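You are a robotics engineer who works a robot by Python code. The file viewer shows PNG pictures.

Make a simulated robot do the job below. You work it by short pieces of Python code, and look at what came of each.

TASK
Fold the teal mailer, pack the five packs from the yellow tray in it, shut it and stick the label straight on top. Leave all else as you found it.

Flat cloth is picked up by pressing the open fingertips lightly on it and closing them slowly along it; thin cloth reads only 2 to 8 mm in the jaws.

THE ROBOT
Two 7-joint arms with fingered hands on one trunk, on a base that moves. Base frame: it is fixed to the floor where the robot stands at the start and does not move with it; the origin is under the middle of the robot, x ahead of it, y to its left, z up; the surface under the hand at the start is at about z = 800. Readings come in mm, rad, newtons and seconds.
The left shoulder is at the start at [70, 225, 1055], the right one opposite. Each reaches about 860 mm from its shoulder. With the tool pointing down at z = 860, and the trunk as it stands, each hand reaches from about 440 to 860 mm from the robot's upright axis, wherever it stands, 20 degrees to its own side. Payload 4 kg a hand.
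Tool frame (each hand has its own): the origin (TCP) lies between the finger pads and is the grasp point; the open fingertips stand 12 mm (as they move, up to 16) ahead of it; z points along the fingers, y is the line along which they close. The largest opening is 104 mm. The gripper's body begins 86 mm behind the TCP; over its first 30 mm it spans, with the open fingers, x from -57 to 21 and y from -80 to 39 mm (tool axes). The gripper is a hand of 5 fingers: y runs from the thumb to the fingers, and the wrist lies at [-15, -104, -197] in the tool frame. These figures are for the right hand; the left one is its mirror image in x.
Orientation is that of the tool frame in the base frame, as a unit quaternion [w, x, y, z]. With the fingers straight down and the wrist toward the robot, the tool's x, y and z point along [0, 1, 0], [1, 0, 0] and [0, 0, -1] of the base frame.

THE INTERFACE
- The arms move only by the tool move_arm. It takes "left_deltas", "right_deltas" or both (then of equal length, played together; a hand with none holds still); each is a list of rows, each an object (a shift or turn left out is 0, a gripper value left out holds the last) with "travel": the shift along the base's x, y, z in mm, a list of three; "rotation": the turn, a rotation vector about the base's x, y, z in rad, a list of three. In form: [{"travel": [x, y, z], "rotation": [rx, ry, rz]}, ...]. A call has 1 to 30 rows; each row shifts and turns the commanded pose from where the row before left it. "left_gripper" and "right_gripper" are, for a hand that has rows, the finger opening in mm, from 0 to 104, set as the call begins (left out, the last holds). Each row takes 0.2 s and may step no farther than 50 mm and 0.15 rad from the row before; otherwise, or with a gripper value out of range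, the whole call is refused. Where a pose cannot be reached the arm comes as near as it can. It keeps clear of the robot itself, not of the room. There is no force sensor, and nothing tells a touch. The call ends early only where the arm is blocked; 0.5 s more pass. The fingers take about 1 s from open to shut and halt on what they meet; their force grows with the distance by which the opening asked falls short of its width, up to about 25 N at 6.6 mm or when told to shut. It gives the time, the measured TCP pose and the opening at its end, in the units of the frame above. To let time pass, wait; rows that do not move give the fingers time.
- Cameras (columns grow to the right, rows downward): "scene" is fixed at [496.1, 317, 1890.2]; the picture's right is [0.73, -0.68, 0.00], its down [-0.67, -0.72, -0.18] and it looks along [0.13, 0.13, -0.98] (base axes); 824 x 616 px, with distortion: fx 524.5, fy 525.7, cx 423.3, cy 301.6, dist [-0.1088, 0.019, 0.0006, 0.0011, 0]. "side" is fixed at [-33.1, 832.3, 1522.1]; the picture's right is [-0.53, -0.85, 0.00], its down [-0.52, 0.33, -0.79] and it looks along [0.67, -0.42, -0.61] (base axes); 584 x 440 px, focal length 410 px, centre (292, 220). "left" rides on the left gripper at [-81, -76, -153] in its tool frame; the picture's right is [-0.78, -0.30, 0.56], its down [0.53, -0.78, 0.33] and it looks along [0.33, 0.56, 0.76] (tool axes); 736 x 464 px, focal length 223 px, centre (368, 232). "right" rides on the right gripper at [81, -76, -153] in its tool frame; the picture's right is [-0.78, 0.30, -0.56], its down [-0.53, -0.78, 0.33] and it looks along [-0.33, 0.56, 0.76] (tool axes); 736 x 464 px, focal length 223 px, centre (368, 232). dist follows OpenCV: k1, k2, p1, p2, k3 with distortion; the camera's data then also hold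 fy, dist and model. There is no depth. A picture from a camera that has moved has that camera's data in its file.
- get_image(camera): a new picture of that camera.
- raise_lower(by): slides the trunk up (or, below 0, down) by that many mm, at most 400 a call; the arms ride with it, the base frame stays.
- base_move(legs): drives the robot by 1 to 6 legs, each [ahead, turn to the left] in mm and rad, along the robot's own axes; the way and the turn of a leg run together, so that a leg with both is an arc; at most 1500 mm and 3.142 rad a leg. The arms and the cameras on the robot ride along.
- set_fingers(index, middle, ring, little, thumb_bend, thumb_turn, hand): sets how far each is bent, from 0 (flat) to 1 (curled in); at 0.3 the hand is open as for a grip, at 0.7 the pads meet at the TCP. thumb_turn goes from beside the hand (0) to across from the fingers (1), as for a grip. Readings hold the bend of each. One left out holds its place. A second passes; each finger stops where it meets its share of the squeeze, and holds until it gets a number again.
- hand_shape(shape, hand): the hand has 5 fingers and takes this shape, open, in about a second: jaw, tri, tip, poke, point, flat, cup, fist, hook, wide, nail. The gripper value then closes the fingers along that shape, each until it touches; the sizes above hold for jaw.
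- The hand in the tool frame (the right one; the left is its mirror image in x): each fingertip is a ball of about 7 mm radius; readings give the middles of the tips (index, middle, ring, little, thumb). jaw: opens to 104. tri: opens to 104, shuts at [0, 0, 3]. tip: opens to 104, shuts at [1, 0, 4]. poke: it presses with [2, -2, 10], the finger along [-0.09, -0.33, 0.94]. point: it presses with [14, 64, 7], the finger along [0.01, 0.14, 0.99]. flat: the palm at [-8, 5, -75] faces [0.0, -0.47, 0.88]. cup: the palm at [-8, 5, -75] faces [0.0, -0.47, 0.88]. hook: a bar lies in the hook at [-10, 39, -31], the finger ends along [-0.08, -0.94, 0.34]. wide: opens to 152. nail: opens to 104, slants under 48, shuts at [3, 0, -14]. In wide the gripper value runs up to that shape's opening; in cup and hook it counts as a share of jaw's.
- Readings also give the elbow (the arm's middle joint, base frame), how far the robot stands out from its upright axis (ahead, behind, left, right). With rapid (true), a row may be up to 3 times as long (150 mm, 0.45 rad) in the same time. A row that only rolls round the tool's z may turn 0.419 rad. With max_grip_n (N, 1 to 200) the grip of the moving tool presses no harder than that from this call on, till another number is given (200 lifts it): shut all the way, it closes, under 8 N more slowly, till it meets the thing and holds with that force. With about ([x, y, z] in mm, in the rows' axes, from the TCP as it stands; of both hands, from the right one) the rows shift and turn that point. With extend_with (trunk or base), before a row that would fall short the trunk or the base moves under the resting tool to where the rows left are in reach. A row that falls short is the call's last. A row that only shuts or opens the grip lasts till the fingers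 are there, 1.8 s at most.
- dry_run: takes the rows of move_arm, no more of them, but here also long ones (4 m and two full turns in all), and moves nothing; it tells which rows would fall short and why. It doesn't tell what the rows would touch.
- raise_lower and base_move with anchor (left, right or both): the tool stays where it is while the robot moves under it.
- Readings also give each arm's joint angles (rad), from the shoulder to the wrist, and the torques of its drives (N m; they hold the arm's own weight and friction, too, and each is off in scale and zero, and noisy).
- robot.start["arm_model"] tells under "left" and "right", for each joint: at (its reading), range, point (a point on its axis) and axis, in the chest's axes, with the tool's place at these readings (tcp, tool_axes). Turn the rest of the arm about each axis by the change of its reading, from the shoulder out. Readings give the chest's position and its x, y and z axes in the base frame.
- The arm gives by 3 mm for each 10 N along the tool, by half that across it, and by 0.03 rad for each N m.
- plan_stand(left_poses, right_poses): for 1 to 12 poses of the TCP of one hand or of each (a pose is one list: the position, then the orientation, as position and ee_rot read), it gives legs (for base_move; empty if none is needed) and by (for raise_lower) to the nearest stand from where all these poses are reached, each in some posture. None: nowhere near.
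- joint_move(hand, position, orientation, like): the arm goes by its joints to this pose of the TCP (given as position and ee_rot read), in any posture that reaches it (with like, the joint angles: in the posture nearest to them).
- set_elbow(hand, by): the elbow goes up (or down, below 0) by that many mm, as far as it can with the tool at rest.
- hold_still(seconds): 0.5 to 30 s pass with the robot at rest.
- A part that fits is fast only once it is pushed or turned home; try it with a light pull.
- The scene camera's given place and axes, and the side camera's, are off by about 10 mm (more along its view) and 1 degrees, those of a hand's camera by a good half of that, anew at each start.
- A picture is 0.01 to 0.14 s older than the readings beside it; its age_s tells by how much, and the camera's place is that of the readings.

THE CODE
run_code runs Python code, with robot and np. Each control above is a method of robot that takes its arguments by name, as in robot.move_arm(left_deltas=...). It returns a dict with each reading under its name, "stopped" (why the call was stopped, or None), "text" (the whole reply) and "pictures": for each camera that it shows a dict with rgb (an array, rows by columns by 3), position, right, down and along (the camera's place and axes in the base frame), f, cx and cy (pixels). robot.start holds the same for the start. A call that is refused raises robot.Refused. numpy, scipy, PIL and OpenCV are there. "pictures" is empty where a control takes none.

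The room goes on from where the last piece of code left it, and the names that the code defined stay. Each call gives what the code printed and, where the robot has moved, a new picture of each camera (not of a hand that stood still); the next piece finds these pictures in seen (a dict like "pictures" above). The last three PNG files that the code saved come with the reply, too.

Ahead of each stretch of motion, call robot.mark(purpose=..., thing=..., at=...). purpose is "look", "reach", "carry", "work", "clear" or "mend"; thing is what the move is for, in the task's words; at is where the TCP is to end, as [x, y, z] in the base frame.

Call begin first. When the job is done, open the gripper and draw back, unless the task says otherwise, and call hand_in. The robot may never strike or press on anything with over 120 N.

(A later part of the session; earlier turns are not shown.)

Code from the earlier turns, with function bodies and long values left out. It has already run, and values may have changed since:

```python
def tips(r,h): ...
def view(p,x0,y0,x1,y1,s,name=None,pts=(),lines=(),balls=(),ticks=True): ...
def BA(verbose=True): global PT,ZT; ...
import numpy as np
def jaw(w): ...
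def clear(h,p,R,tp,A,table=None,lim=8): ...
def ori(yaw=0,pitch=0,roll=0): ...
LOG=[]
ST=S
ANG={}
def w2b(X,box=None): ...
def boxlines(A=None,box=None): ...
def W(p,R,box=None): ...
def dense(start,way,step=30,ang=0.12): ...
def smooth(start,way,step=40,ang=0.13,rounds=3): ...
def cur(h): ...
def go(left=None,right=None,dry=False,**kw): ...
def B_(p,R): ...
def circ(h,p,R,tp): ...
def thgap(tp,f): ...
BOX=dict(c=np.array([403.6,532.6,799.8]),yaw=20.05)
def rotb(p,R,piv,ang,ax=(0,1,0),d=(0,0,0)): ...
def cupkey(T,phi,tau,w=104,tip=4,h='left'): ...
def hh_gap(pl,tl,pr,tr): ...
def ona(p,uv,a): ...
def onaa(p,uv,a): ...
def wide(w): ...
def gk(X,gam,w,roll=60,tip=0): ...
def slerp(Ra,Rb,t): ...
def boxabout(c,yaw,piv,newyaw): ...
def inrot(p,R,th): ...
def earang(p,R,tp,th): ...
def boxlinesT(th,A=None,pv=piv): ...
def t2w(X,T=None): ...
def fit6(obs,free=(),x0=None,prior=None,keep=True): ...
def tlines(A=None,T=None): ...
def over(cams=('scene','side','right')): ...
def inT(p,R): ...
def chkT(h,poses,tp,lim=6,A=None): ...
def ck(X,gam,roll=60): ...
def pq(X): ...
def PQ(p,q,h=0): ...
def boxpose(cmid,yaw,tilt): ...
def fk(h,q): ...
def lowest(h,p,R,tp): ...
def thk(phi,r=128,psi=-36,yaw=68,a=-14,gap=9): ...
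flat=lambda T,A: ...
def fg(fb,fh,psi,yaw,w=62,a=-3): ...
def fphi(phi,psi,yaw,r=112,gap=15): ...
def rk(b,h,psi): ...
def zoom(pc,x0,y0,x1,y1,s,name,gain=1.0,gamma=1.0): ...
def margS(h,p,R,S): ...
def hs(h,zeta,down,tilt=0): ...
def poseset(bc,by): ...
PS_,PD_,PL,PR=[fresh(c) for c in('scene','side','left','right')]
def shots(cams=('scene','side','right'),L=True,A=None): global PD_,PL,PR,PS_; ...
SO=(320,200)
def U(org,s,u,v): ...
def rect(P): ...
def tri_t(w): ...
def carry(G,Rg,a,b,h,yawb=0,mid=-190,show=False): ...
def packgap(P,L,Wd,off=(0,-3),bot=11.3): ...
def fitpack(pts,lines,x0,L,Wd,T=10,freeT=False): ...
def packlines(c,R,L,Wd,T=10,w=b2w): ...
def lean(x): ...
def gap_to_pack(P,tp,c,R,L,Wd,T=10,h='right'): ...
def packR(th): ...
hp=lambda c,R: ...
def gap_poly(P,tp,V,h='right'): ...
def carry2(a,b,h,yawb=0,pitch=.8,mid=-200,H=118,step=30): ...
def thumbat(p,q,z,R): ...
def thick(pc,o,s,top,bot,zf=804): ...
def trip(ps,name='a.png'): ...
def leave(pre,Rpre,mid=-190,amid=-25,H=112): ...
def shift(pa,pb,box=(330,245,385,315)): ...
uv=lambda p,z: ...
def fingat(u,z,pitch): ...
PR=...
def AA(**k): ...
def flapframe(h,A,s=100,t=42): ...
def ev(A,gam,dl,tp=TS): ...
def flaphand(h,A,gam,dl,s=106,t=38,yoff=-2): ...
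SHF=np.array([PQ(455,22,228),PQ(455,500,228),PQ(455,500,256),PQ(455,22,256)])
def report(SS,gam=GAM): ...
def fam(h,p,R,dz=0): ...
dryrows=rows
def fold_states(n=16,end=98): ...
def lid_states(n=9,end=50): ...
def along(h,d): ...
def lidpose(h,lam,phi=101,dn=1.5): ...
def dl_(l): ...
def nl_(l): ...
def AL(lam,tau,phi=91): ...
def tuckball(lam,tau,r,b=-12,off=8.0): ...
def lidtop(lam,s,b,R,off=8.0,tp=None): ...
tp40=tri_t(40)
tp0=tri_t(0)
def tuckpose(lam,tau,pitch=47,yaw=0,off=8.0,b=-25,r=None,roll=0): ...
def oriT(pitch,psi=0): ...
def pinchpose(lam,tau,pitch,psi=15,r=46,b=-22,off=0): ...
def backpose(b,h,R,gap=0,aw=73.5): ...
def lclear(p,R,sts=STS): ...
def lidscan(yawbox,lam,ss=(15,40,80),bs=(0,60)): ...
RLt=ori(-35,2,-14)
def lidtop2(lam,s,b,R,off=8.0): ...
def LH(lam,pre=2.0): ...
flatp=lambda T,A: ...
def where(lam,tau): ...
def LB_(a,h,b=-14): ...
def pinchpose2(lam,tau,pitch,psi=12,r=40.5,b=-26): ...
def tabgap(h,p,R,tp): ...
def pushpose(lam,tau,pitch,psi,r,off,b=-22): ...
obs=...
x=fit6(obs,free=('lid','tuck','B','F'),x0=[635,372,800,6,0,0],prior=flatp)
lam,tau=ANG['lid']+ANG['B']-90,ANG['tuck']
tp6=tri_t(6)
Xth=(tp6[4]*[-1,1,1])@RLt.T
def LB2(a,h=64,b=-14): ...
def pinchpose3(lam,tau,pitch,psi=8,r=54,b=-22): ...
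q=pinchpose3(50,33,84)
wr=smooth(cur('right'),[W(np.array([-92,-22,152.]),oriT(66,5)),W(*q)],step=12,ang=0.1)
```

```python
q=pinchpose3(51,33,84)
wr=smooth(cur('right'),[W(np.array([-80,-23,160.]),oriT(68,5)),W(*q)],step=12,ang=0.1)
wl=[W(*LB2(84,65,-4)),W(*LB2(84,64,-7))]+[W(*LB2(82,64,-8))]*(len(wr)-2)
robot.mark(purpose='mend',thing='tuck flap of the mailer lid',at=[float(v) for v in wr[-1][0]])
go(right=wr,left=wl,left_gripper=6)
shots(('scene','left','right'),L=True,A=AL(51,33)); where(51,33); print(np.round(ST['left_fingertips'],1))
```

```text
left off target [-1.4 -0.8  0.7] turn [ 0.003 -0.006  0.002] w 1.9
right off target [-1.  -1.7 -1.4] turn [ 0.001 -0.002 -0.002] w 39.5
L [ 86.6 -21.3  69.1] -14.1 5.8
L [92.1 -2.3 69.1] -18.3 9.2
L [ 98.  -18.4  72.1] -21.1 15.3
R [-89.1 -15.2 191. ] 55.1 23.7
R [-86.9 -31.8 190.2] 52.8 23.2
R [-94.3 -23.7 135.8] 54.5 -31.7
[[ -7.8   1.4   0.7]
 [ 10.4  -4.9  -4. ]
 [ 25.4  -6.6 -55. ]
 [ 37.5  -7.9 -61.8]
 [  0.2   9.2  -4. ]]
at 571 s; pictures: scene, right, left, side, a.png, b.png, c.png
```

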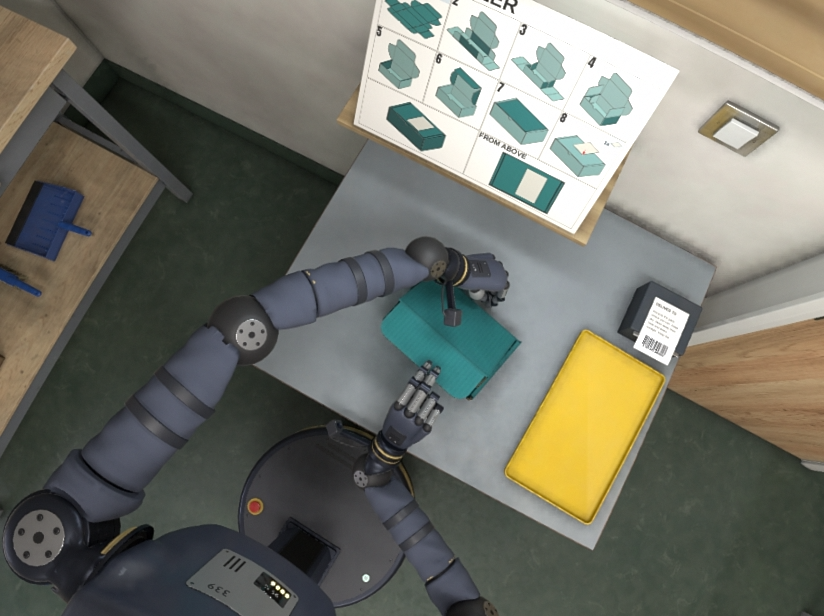

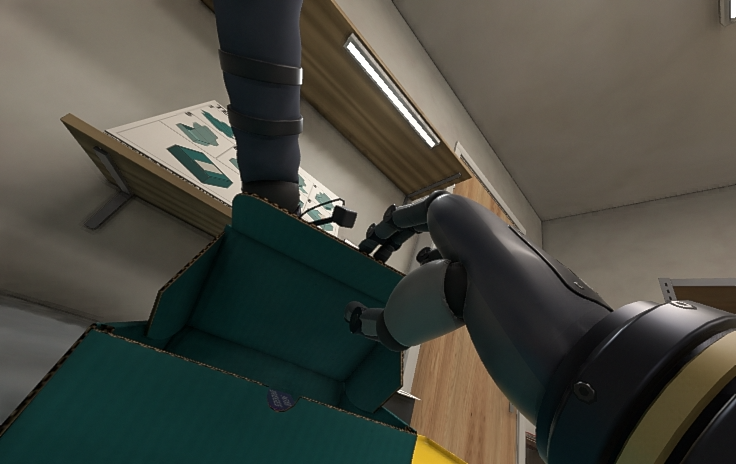

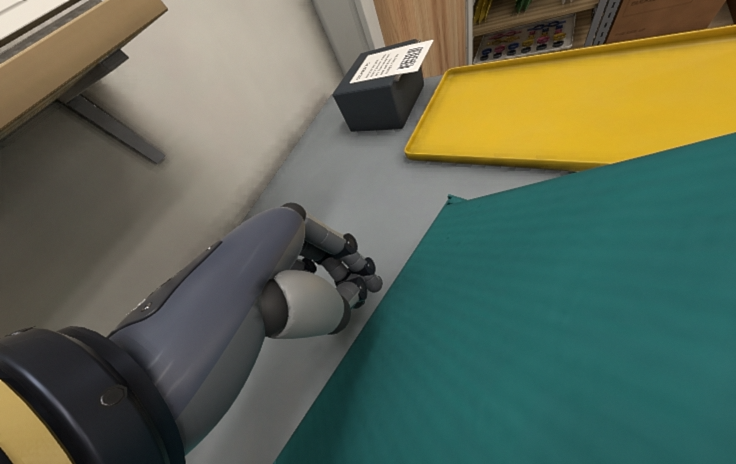

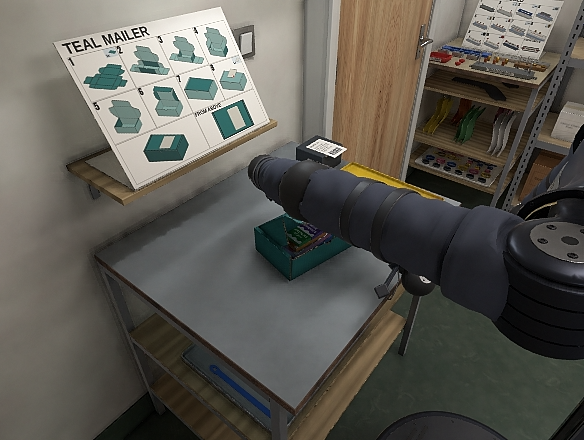

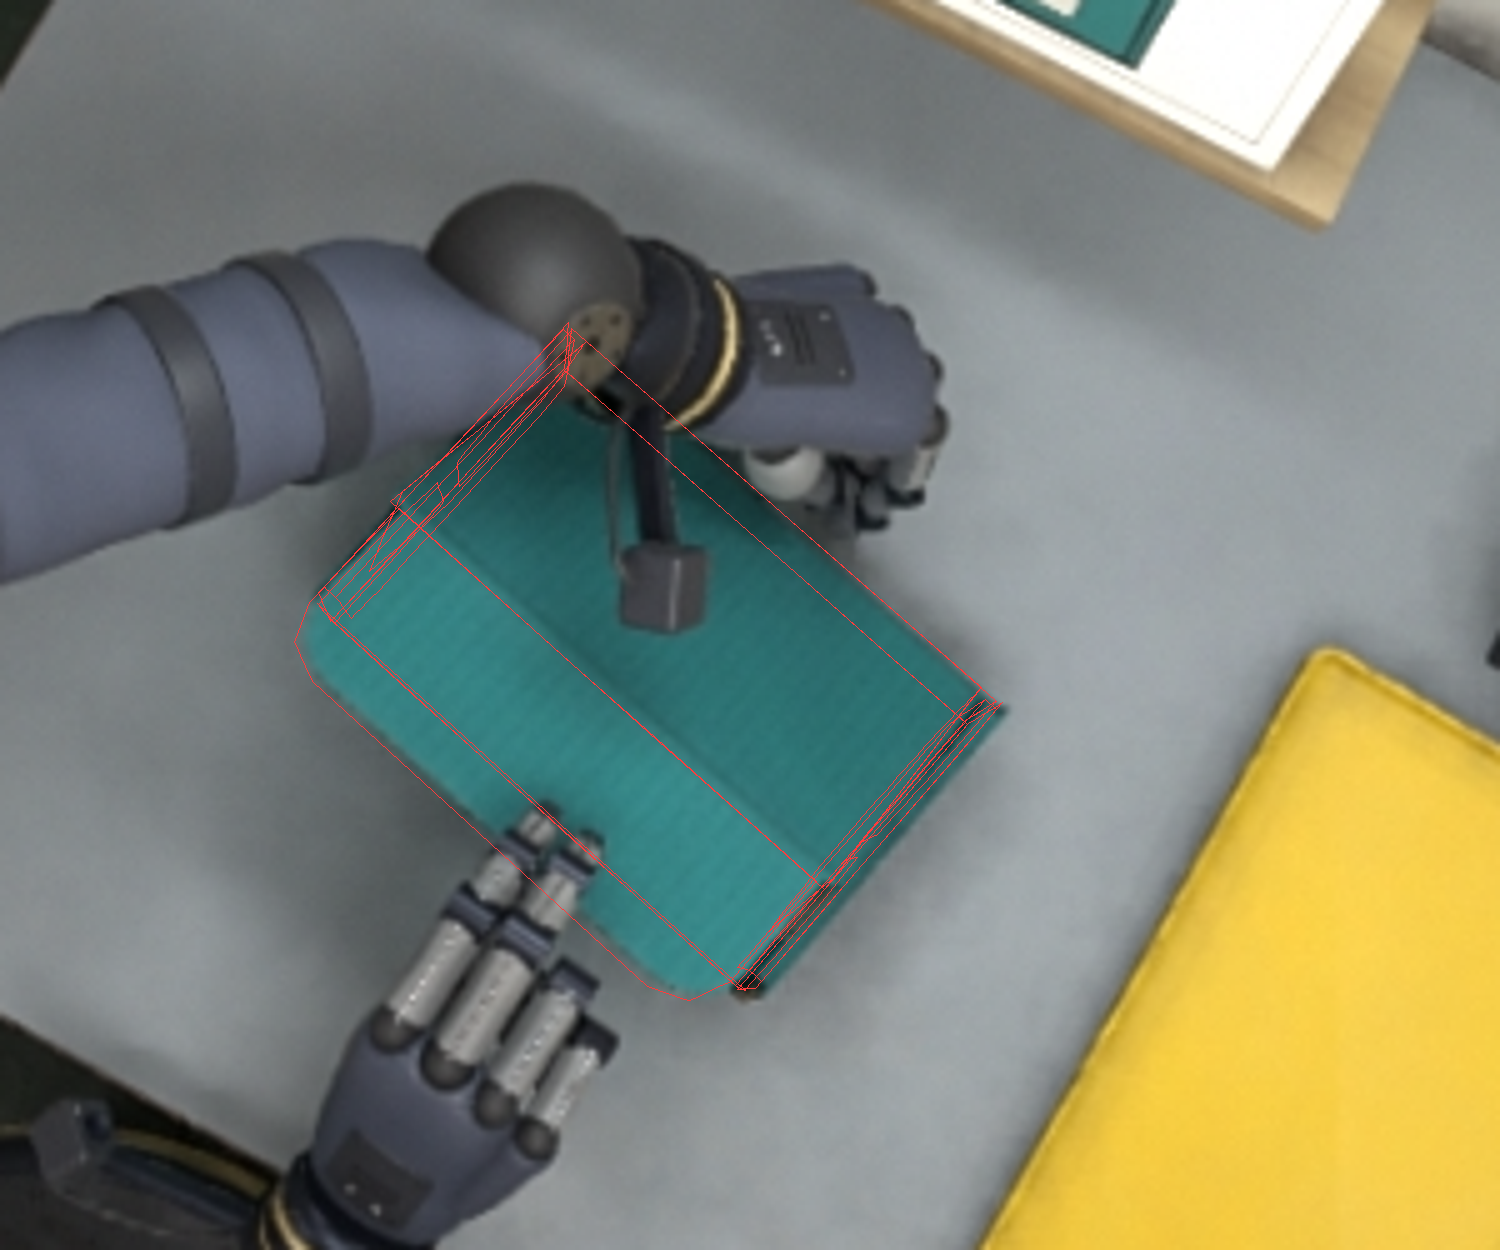

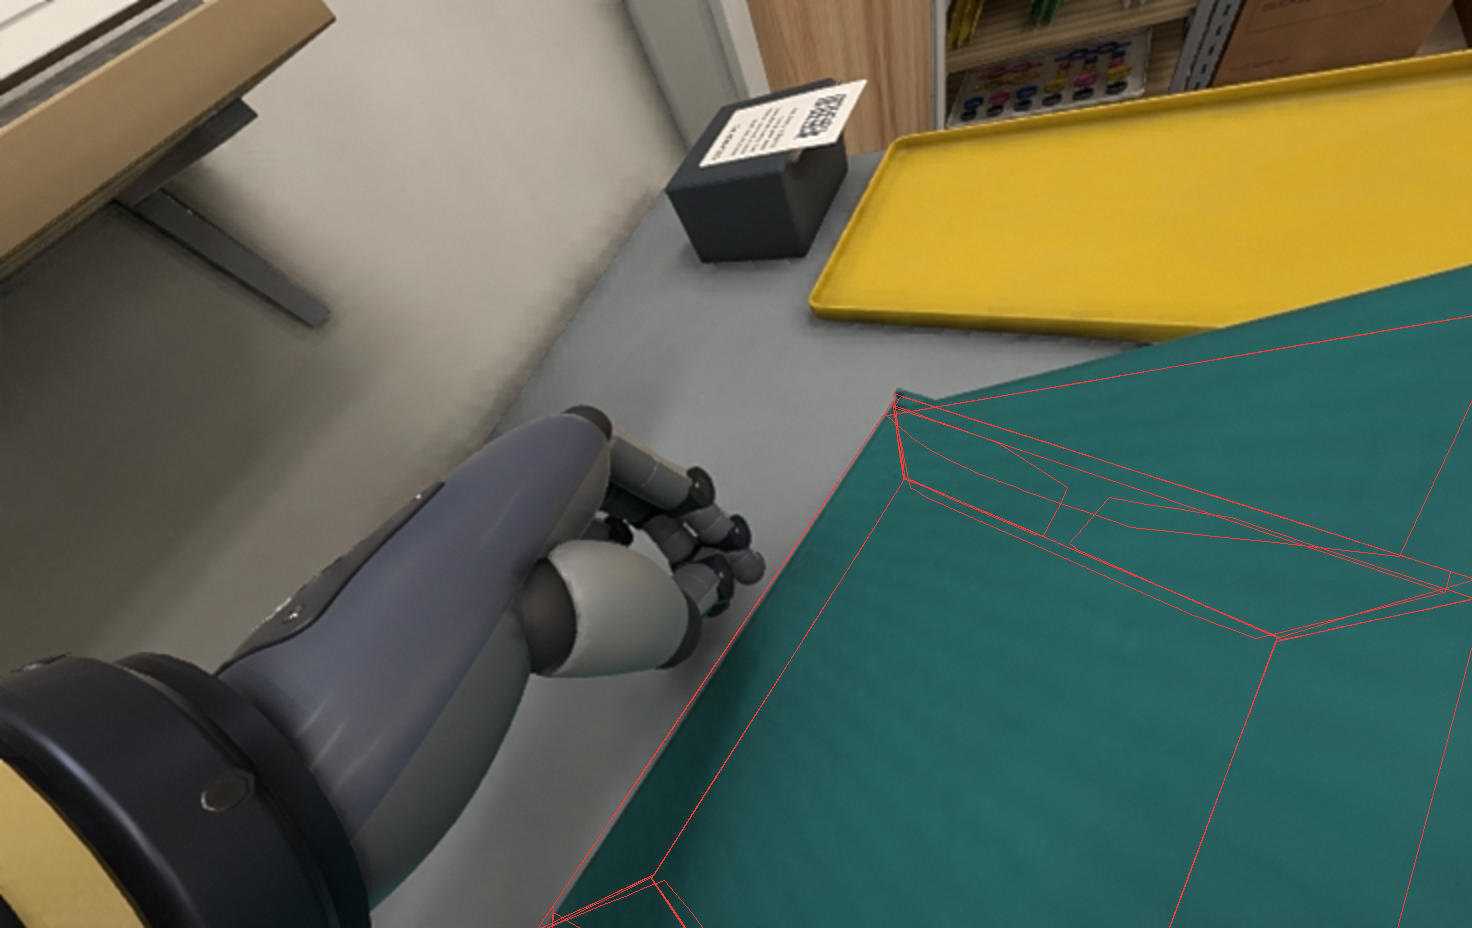

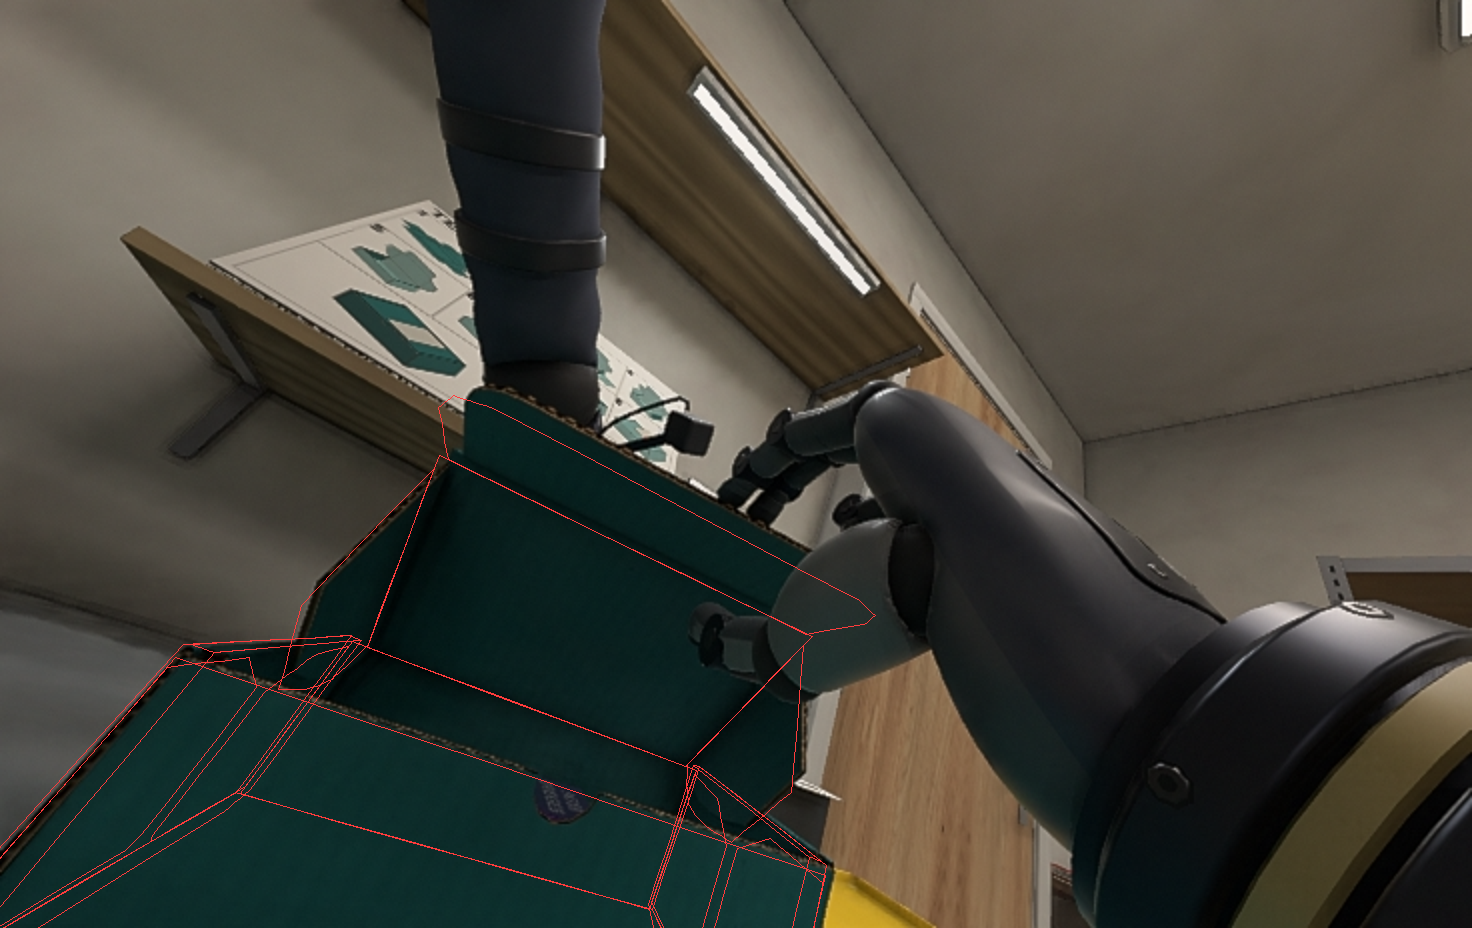

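```python
tp26=tri_t(26)
def LB3(a,h,b,R): return np.array([a,b,h])-(tp26[4]*[-1,1,1])@R.T,R
for R_,nm in [(RLt,'now'),(ori(-32,3,-12),'b'),(ori(-30,4,-14),'c'),(ori(-35,4,-10),'d')]:
  for b in (-10,0):
    q=LB3(81,64,b,R_); print(nm,b,q[0].round(0),fam('left',*W(*q)),clear('left',*q,tp26,AL(39,40),None,40)[:2],[c for c in clear('left',*q,tp26,AL(39,40),None,40) if c[1] in('cam','wrist')][:1],round(hh_gap(W(*q),tp26,W(*pinchpose3(39.5,42,92)),tp0)))
print(B_(*cur('left'))[0].round(0))
view(PR,0,160,460,464,3,'a.png',lines=boxlines(AL(47,32))); view(PL,260,100,736,464,3,'b.png',lines=boxlines(AL(47,32))); where(47,32)
```

```text
now -10 [ 99. -21.  67.] 0.14/ -69 [(0.5, 'th', 'B'), (0.9, 'th', 'lid')] [(32.8, 'cam', 'lid')] 59
now 0 [ 99. -11.  67.] 0.16/ -67 [(0.5, 'th', 'B'), (0.9, 'th', 'lid')] [(32.8, 'cam', 'lid')] 60
b -10 [ 99. -20.  68.] 0.30/ -56 [(0.2, 'th', 'B'), (0.5, 'th', 'lid')] [(28.3, 'cam', 'lid')] 51
b 0 [ 99. -10.  68.] 0.32/ -54 [(0.2, 'th', 'B'), (0.5, 'th', 'lid')] [(28.3, 'cam', 'lid')] 53
c -10 [ 99. -19.  68.] 0.34/ -65 [(0.1, 'th', 'B'), (0.3, 'th', 'lid')] [(29.0, 'cam', 'lid')] 53
c 0 [99. -9. 68.] 0.35/ -63 [(0.1, 'th', 'B'), (0.3, 'th', 'lid')] [(29.0, 'cam', 'lid')] 54
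d -10 [ 98. -21.  68.] 0.32/ -55 [(0.0, 'th', 'B'), (0.3, 'th', 'lid')] [(23.7, 'cam', 'lid')] 45
d 0 [ 98. -11.  68.] 0.34/ -62 [(0.0, 'th', 'B'), (0.3, 'th', 'lid')] [(23.7, 'cam', 'lid')] 46
[ 91. -14.  67.]
L [ 86.6 -21.3  69.1] -13.7 6.8
L [92.1 -2.3 69.1] -17.7 10.5
L [ 98.  -18.4  72.1] -20.0 16.7
R [-89.1 -15.2 191. ] 61.8 10.4
R [-86.9 -31.8 190.2] 59.5 10.1
R [-94.3 -23.7 135.8] 56.4 -44.8
at 571 s; pictures: a.png, b.png
```

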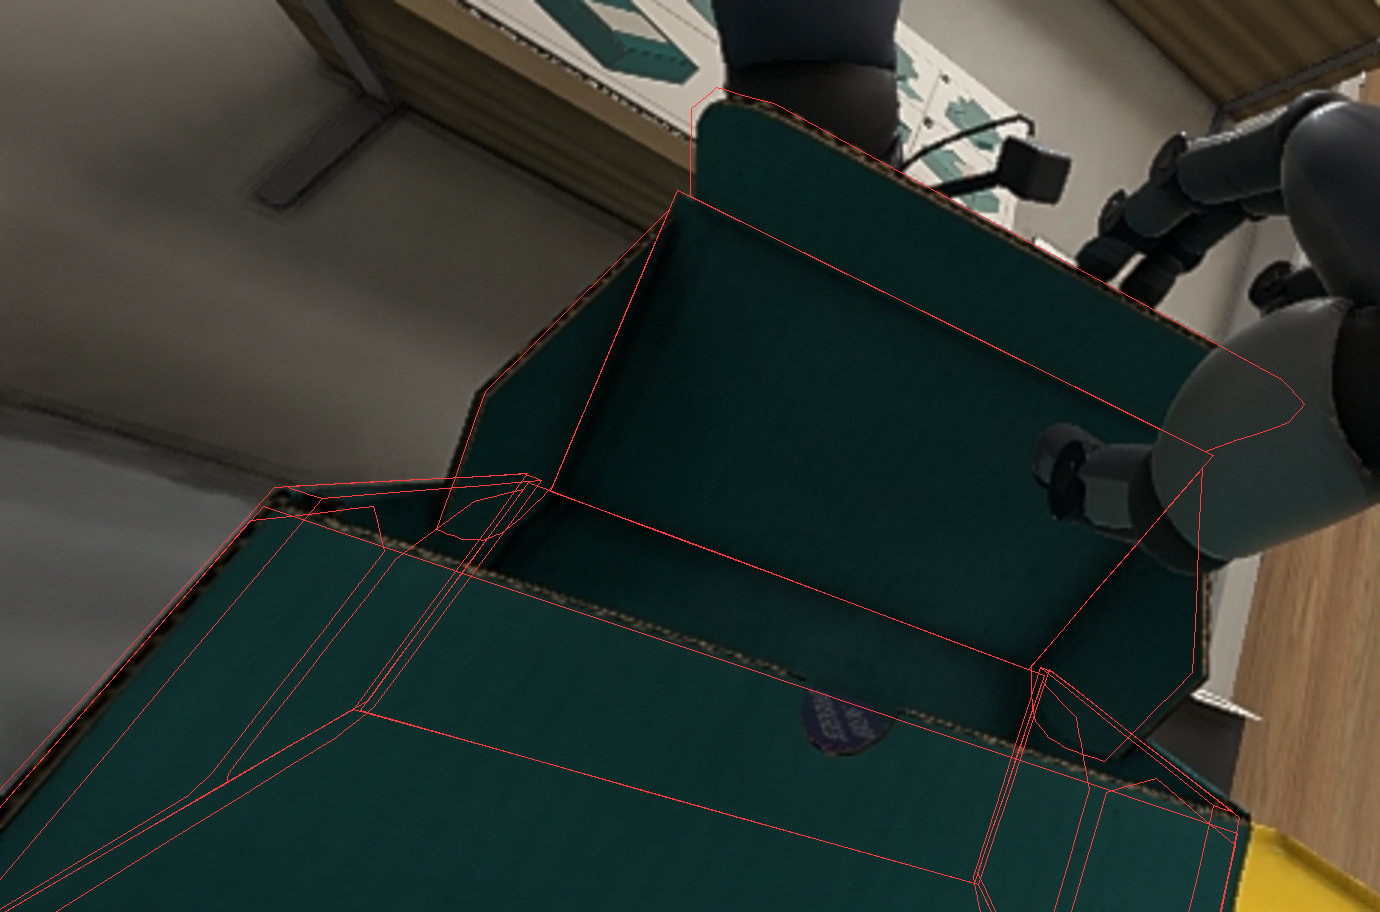

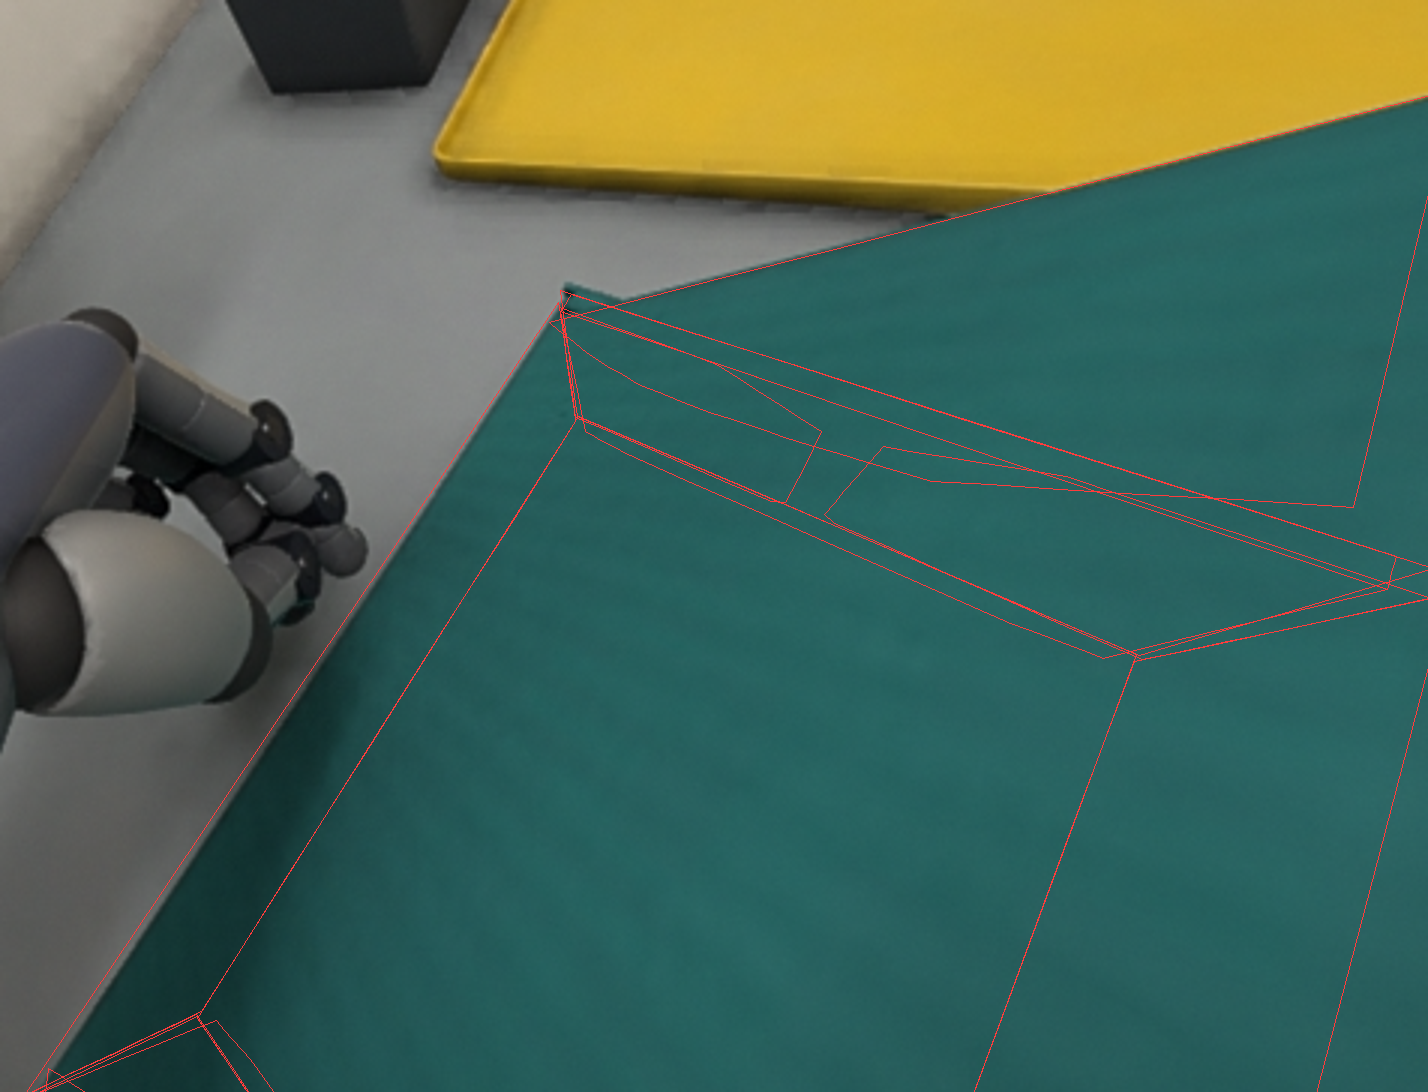

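```python
RLc=ori(-30,4,-14)
def pinchpose3(lam,tau,pitch,psi=8,r=52,b=-22):
    R=oriT(pitch,psi); return tuckball(lam,tau,r,b,0)-R@np.array([0,2,3]),R
q=pinchpose3(46.8,33,88); q=(q[0]+[1,1,1],q[1])
wr=dense(cur('right'),[W(*q)],step=8,ang=0.05)
wl=[W(*LB3(85,65,-6,RLc)),W(*LB3(83,64,-8,RLc)),W(*LB3(81.5,64,-8,RLc))]
robot.mark(purpose='reach',thing='tuck flap of the mailer lid',at=[float(v) for v in wr[-1][0]])
go(right=wr,left=wl,left_gripper=26)
go(right=[wr[-1]]*8,right_gripper=0,max_grip_n=10)
shots(('scene','left','right'),L=True,A=AL(47,33)); where(47,33); print(np.round(ST['left_fingertips'],1),np.round(ST['right_fingertips'],1))
```

```text
left off target [0.3 1.  0.8] turn [-0.001 -0.002 -0.001] w 12.7
right off target [-0.3  0.3 -0.7] turn [-0.001 -0.002  0.002] w 39.5
right off target [-0.4  0.3 -0.7] turn [ 0.    -0.002 -0.006] w 0.0
L [ 99.7 -24.8  72.1] -21.2 17.9
L [104.8  -4.5  74.6] -23.2 23.2
L [109.  -19.   76.2] -25.2 27.2
R [-80.3 -11.3 179.1] 50.9 1.3
R [-79.2 -30.  179.8] 50.0 2.1
R [-80.7 -20.7 165.9] 49.1 -11.8
[[ -8.3   3.6  -0.9]
 [ 10.6  -1.6  -8.6]
 [ 25.4  -6.6 -55. ]
 [ 37.5  -7.9 -61.8]
 [  0.1   9.2  -6.8]] [[  9.3   2.3   4.6]
 [ -9.4   3.    3.1]
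 [-24.6  -5.  -64.8]
 [-37.4  -6.1 -70.4]
 [  0.  -10.9   3.3]]
at 577 s; pictures: scene, right, left, side, a.png, b.png, c.png
```

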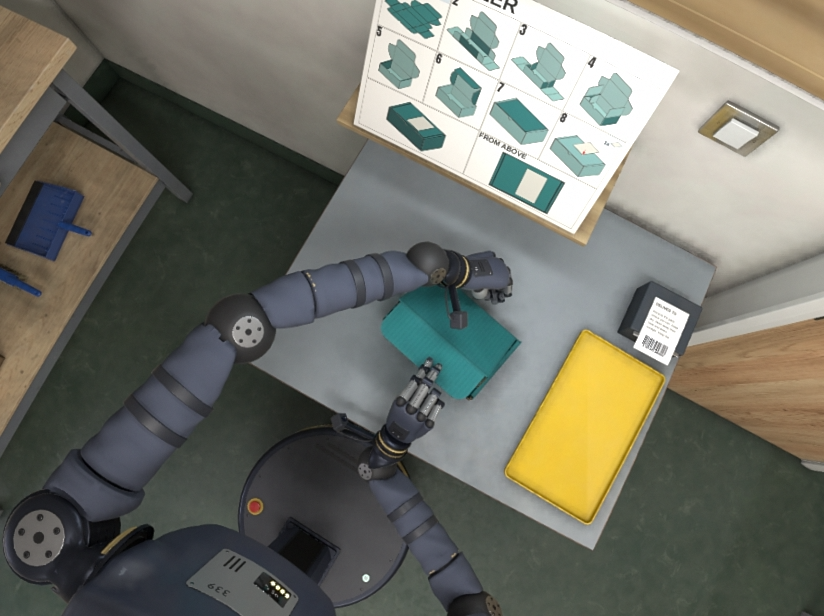

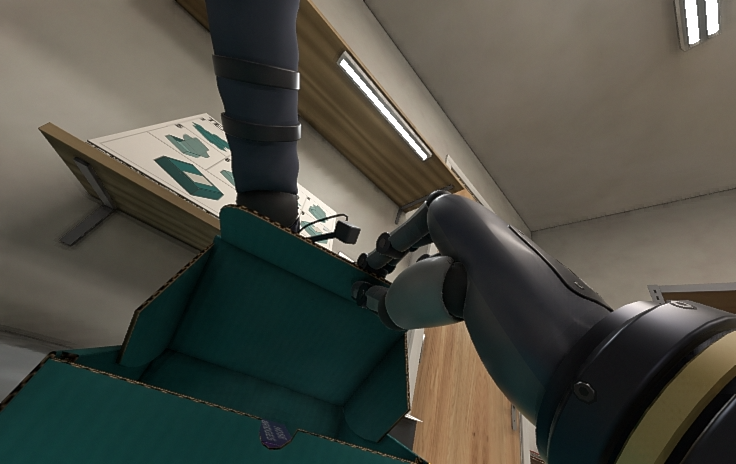

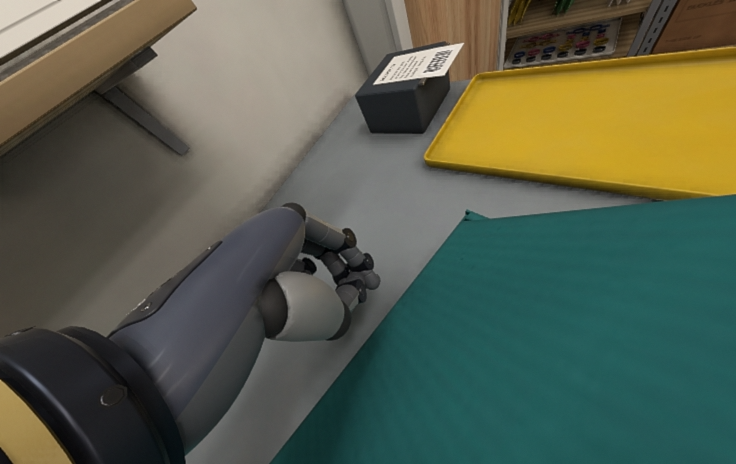

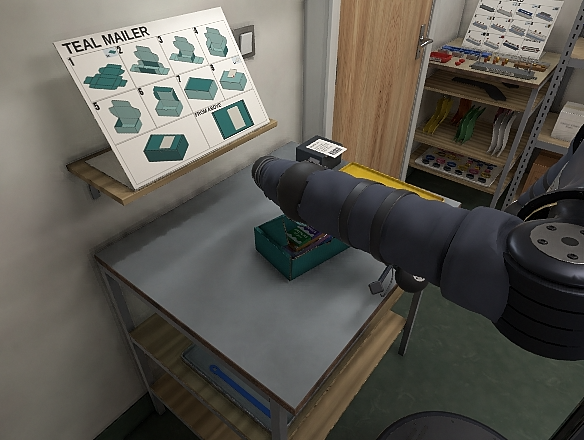

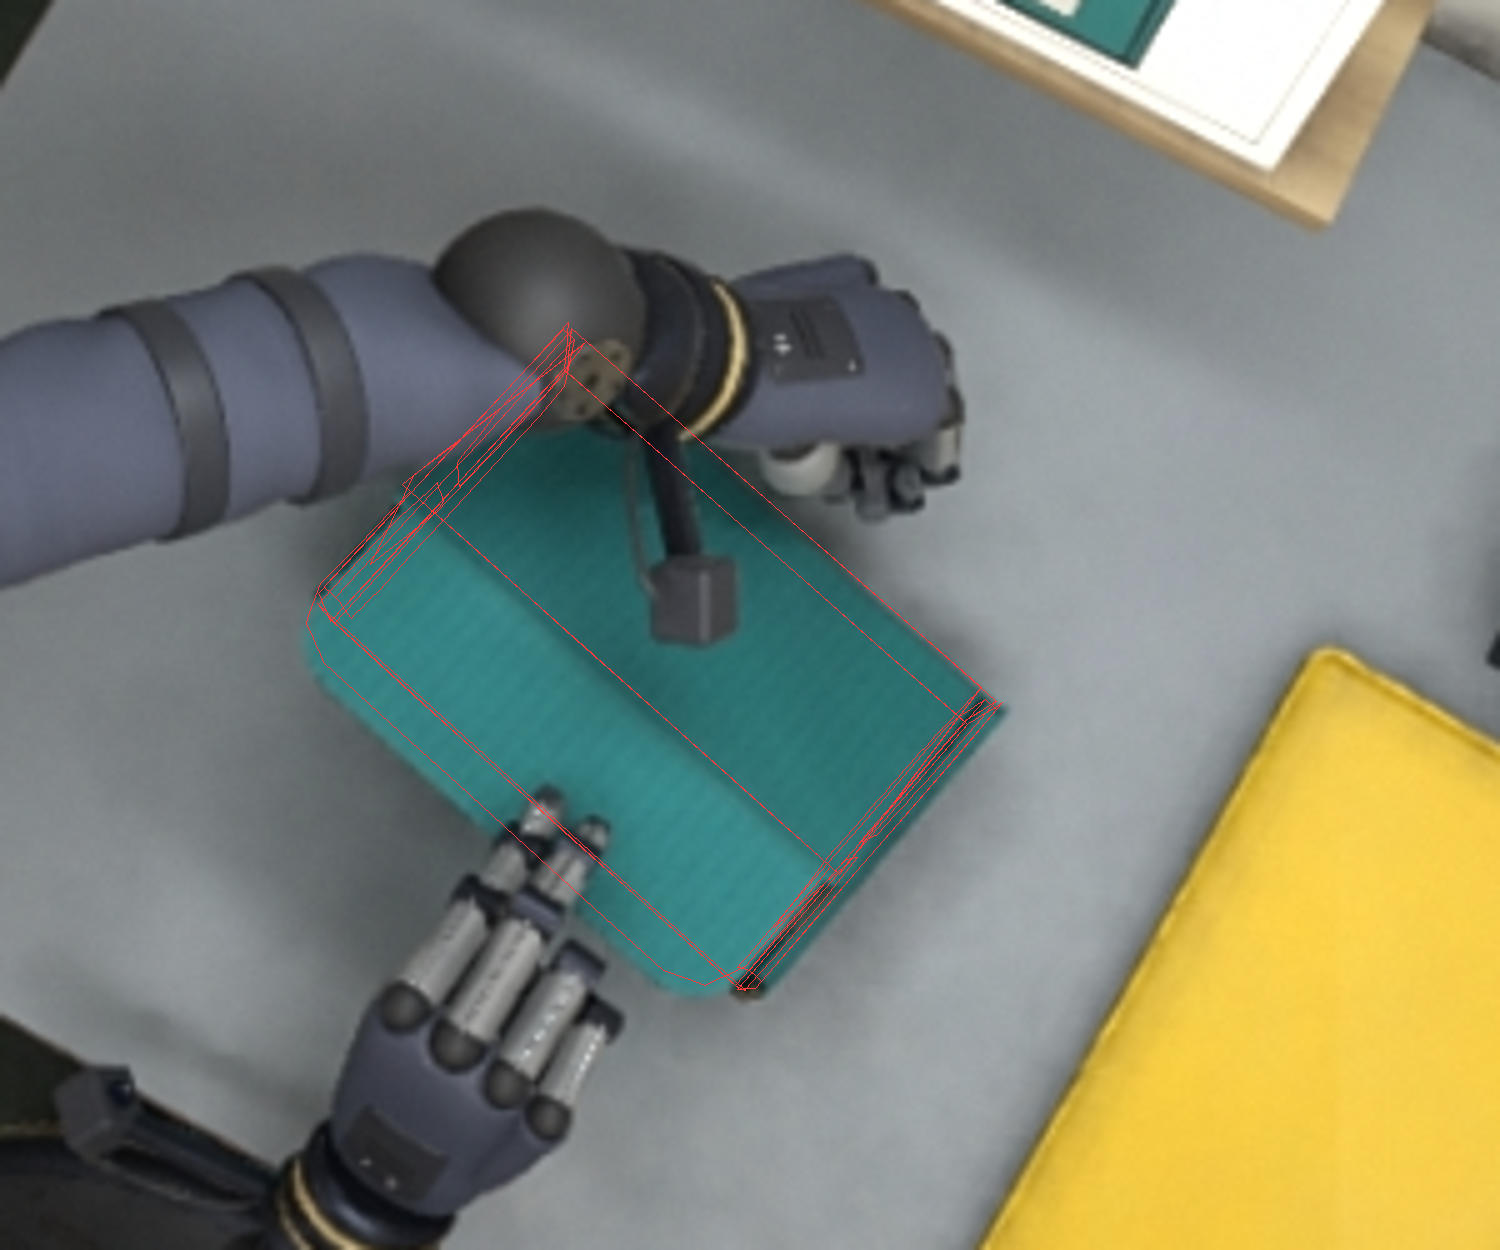

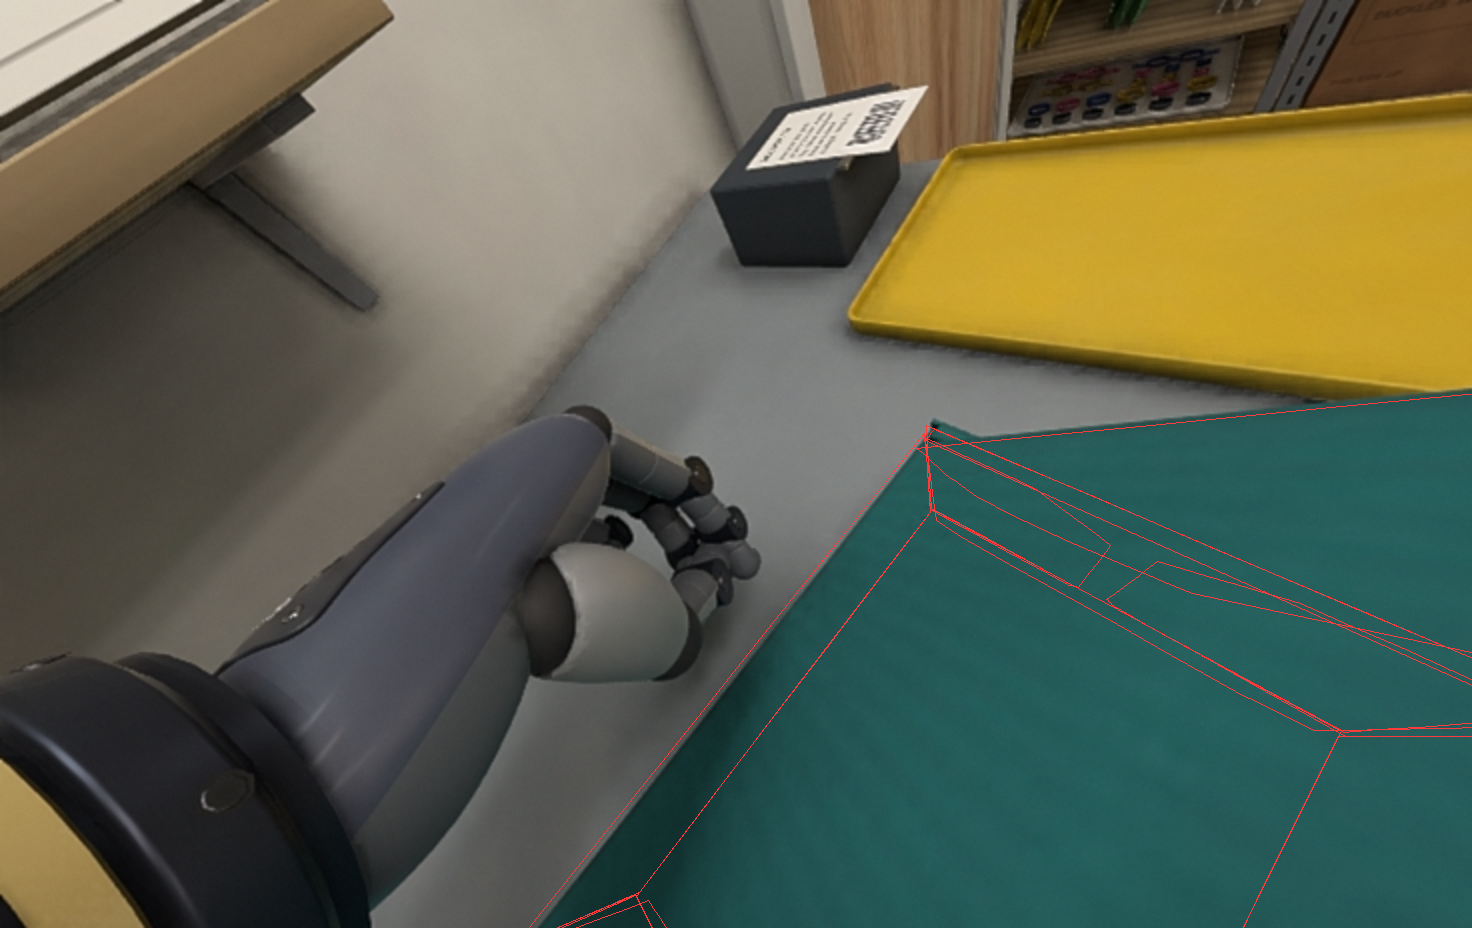

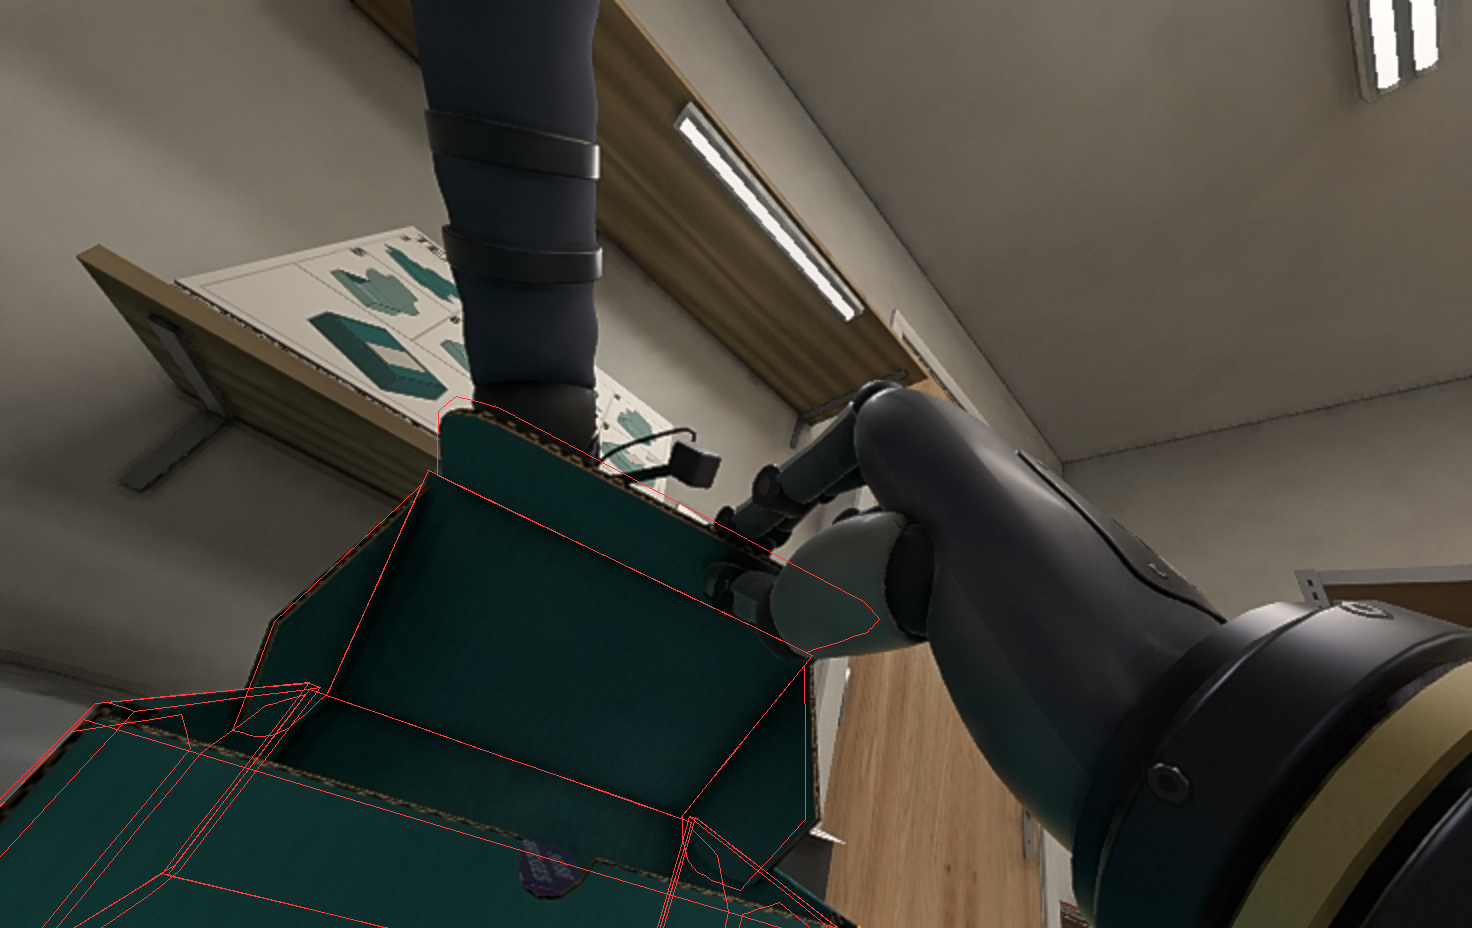

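```python
pl_,Rl_=B_(*cur('left'))
wl=[W(pl_+[2,0,22],Rl_),W(pl_+[4,0,36],Rl_)]
print(clear('left',*B_(*wl[-1]),tri_t(80),AL(47,33),None,25)[:3],gap_poly(wl,tri_t(80),SHF,'left'),fam('left',*wl[-1]))
robot.mark(purpose='mend',thing='left hand, thumb caught between its fingers',at=[float(v) for v in wl[-1][0]])
go(left=wl)
go(left=[wl[-1]]*3,left_gripper=70,max_grip_n=40)
print(np.round(ST['left_fingertips'],1),ST['left_bend'],ST['right_gripper_width'],ST['right_bend'])
```

```text
[(3.6, 'th', 'lid'), (19.1, 'th', 'B')] (71.5, 'palm') 0.41/ -51
left off target [ 0.9  0.2 -0.1] turn [ 0.003  0.    -0.003] w 12.9
left off target [ 1.  -0.  -0.2] turn [-0.001 -0.002 -0.002] w 72.5
[[ -9.1  42.1   4.7]
 [  9.1  43.2   4. ]
 [ 25.4  -6.6 -55. ]
 [ 37.5  -7.9 -61.8]
 [  1.5 -43.4   3.1]] [0.43, 0.43, 0.95, 0.96, 0.42, 0.99] 0.0 [0.69, 0.71, 1.0, 1.0, 0.68, 1.0]
at 580 s; pictures: scene, left, side
```

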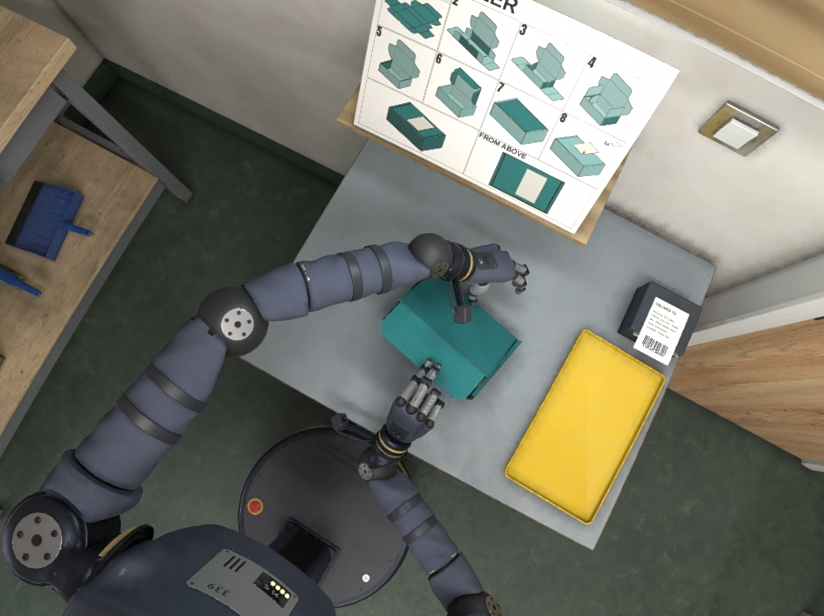

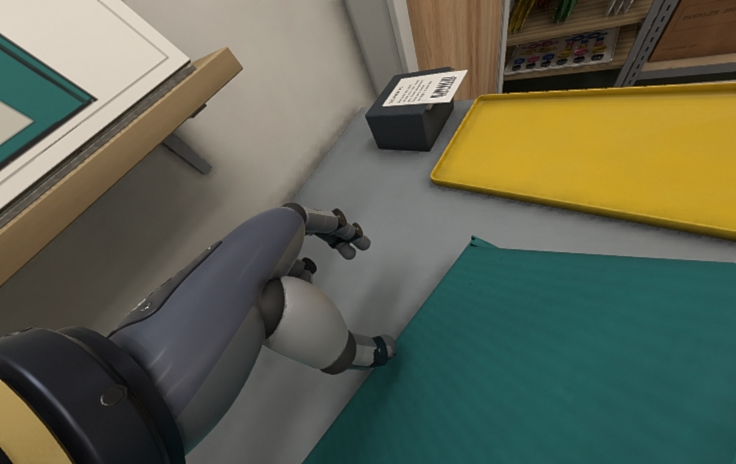

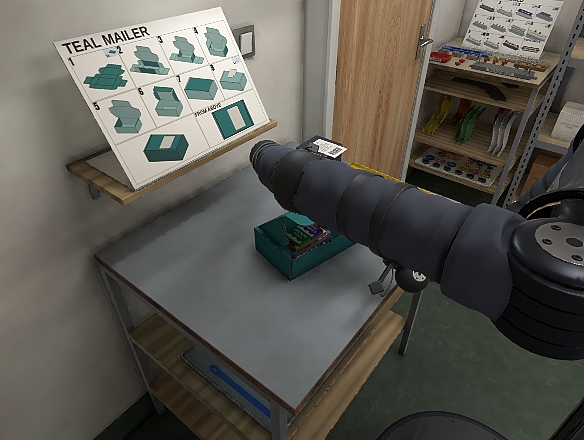

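```python
def pinchpose4(lam,tau,pitch,psi=8,r=49.5,b=-21):
    R=oriT(pitch,psi); return tuckball(lam,tau,r,b,0)-R@np.array([0,-3.5,3.5]),R
print((B_(*cur('right'))[0]-pinchpose4(47.5,36,88)[0]).round(1))
wl=[cur('left'),W(*LB3(86,86,-8,RLc)),W(*LB3(85,72,-8,RLc)),W(*LB3(83,65,-8,RLc)),W(*LB3(81,64,-8,RLc))]
wr=[cur('right')]+[W(*pinchpose4(*a)) for a in [(45.5,37,89),(43.2,38.5,90),(41.2,40,91),(40,42,92)]]
robot.mark(purpose='work',thing='tuck flap of the mailer lid',at=[float(v) for v in W(*pinchpose4(41,86,83))[0]])
go(left=wl,right=wr,left_gripper=26); where(40,42)
wr=[W(*pinchpose4(*a)) for a in [(40,50,91.5),(40,57,90),(40,64,88),(40.3,71,86),(40.6,78,84),(41,85,82.5)]]
print([tabgap('right',*w,tp0)[0] for w in wr])
th=w2b(tips(ST,'left')[4])
if abs(th[0]-81)<4 and abs(th[2]-64)<5 and min(tabgap('right',*w,tp0)[0] for w in wr)>14:
    go(right=wr)
shots(('scene','left','right'),L=True,A=AL(41,77)); where(41,77); print(np.round(ST['right_fingertips'],1),ST['right_bend'],ST['right_joint torques'])
```

```text
[0.5 0.1 0.3]
left off target [1.9 0.7 0.1] turn [ 0.001 -0.001 -0.004] w 24.7
right off target [-1.7 -0.2 -0. ] turn [-0.001  0.001 -0.005] w 0.0
L [114.2 -34.1  67.6] -31.7 28.5
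L [122.5 -19.7  63.1] -40.4 32.0
L [83.1 -8.4 63.8] -14.5 2.2
R [-69.6 -13.4 194.4] 53.0 6.3
R [-68.8 -29.5 193.1] 52.0 5.2
R [-68.7 -21.1 180.2] 50.1 -7.6
[33.0, 32.7, 34.4, 35.5, 36.6, 35.8]
right off target [-6.4  0.6  6.2] turn [ 0.008 -0.033 -0.008] w 0.0
L [112.8 -33.1  71. ] -28.7 29.2
L [121.2 -18.7  66.6] -37.5 32.6
L [87.1 -6.5 68.5] -13.7 8.1
R [-65.3  -9.8 163. ] 47.7 7.0
R [-64.7 -29.1 165.8] 45.9 9.3
R [-67.  -19.8 149. ] 55.8 -4.5
[[  9.9   3.1   5. ]
 [ -9.2   6.1   2.7]
 [-24.9  -4.1 -66.5]
 [-36.9  -4.9 -70.9]
 [  0.  -10.9   3.3]] [0.68, 0.7, 1.0, 1.0, 0.68, 1.0] [5.34, 1.98, 4.66, 1.9, 1.63, 0.4, 0.07]
at 584 s; pictures: scene, right, left, side, a.png, b.png, c.png
```

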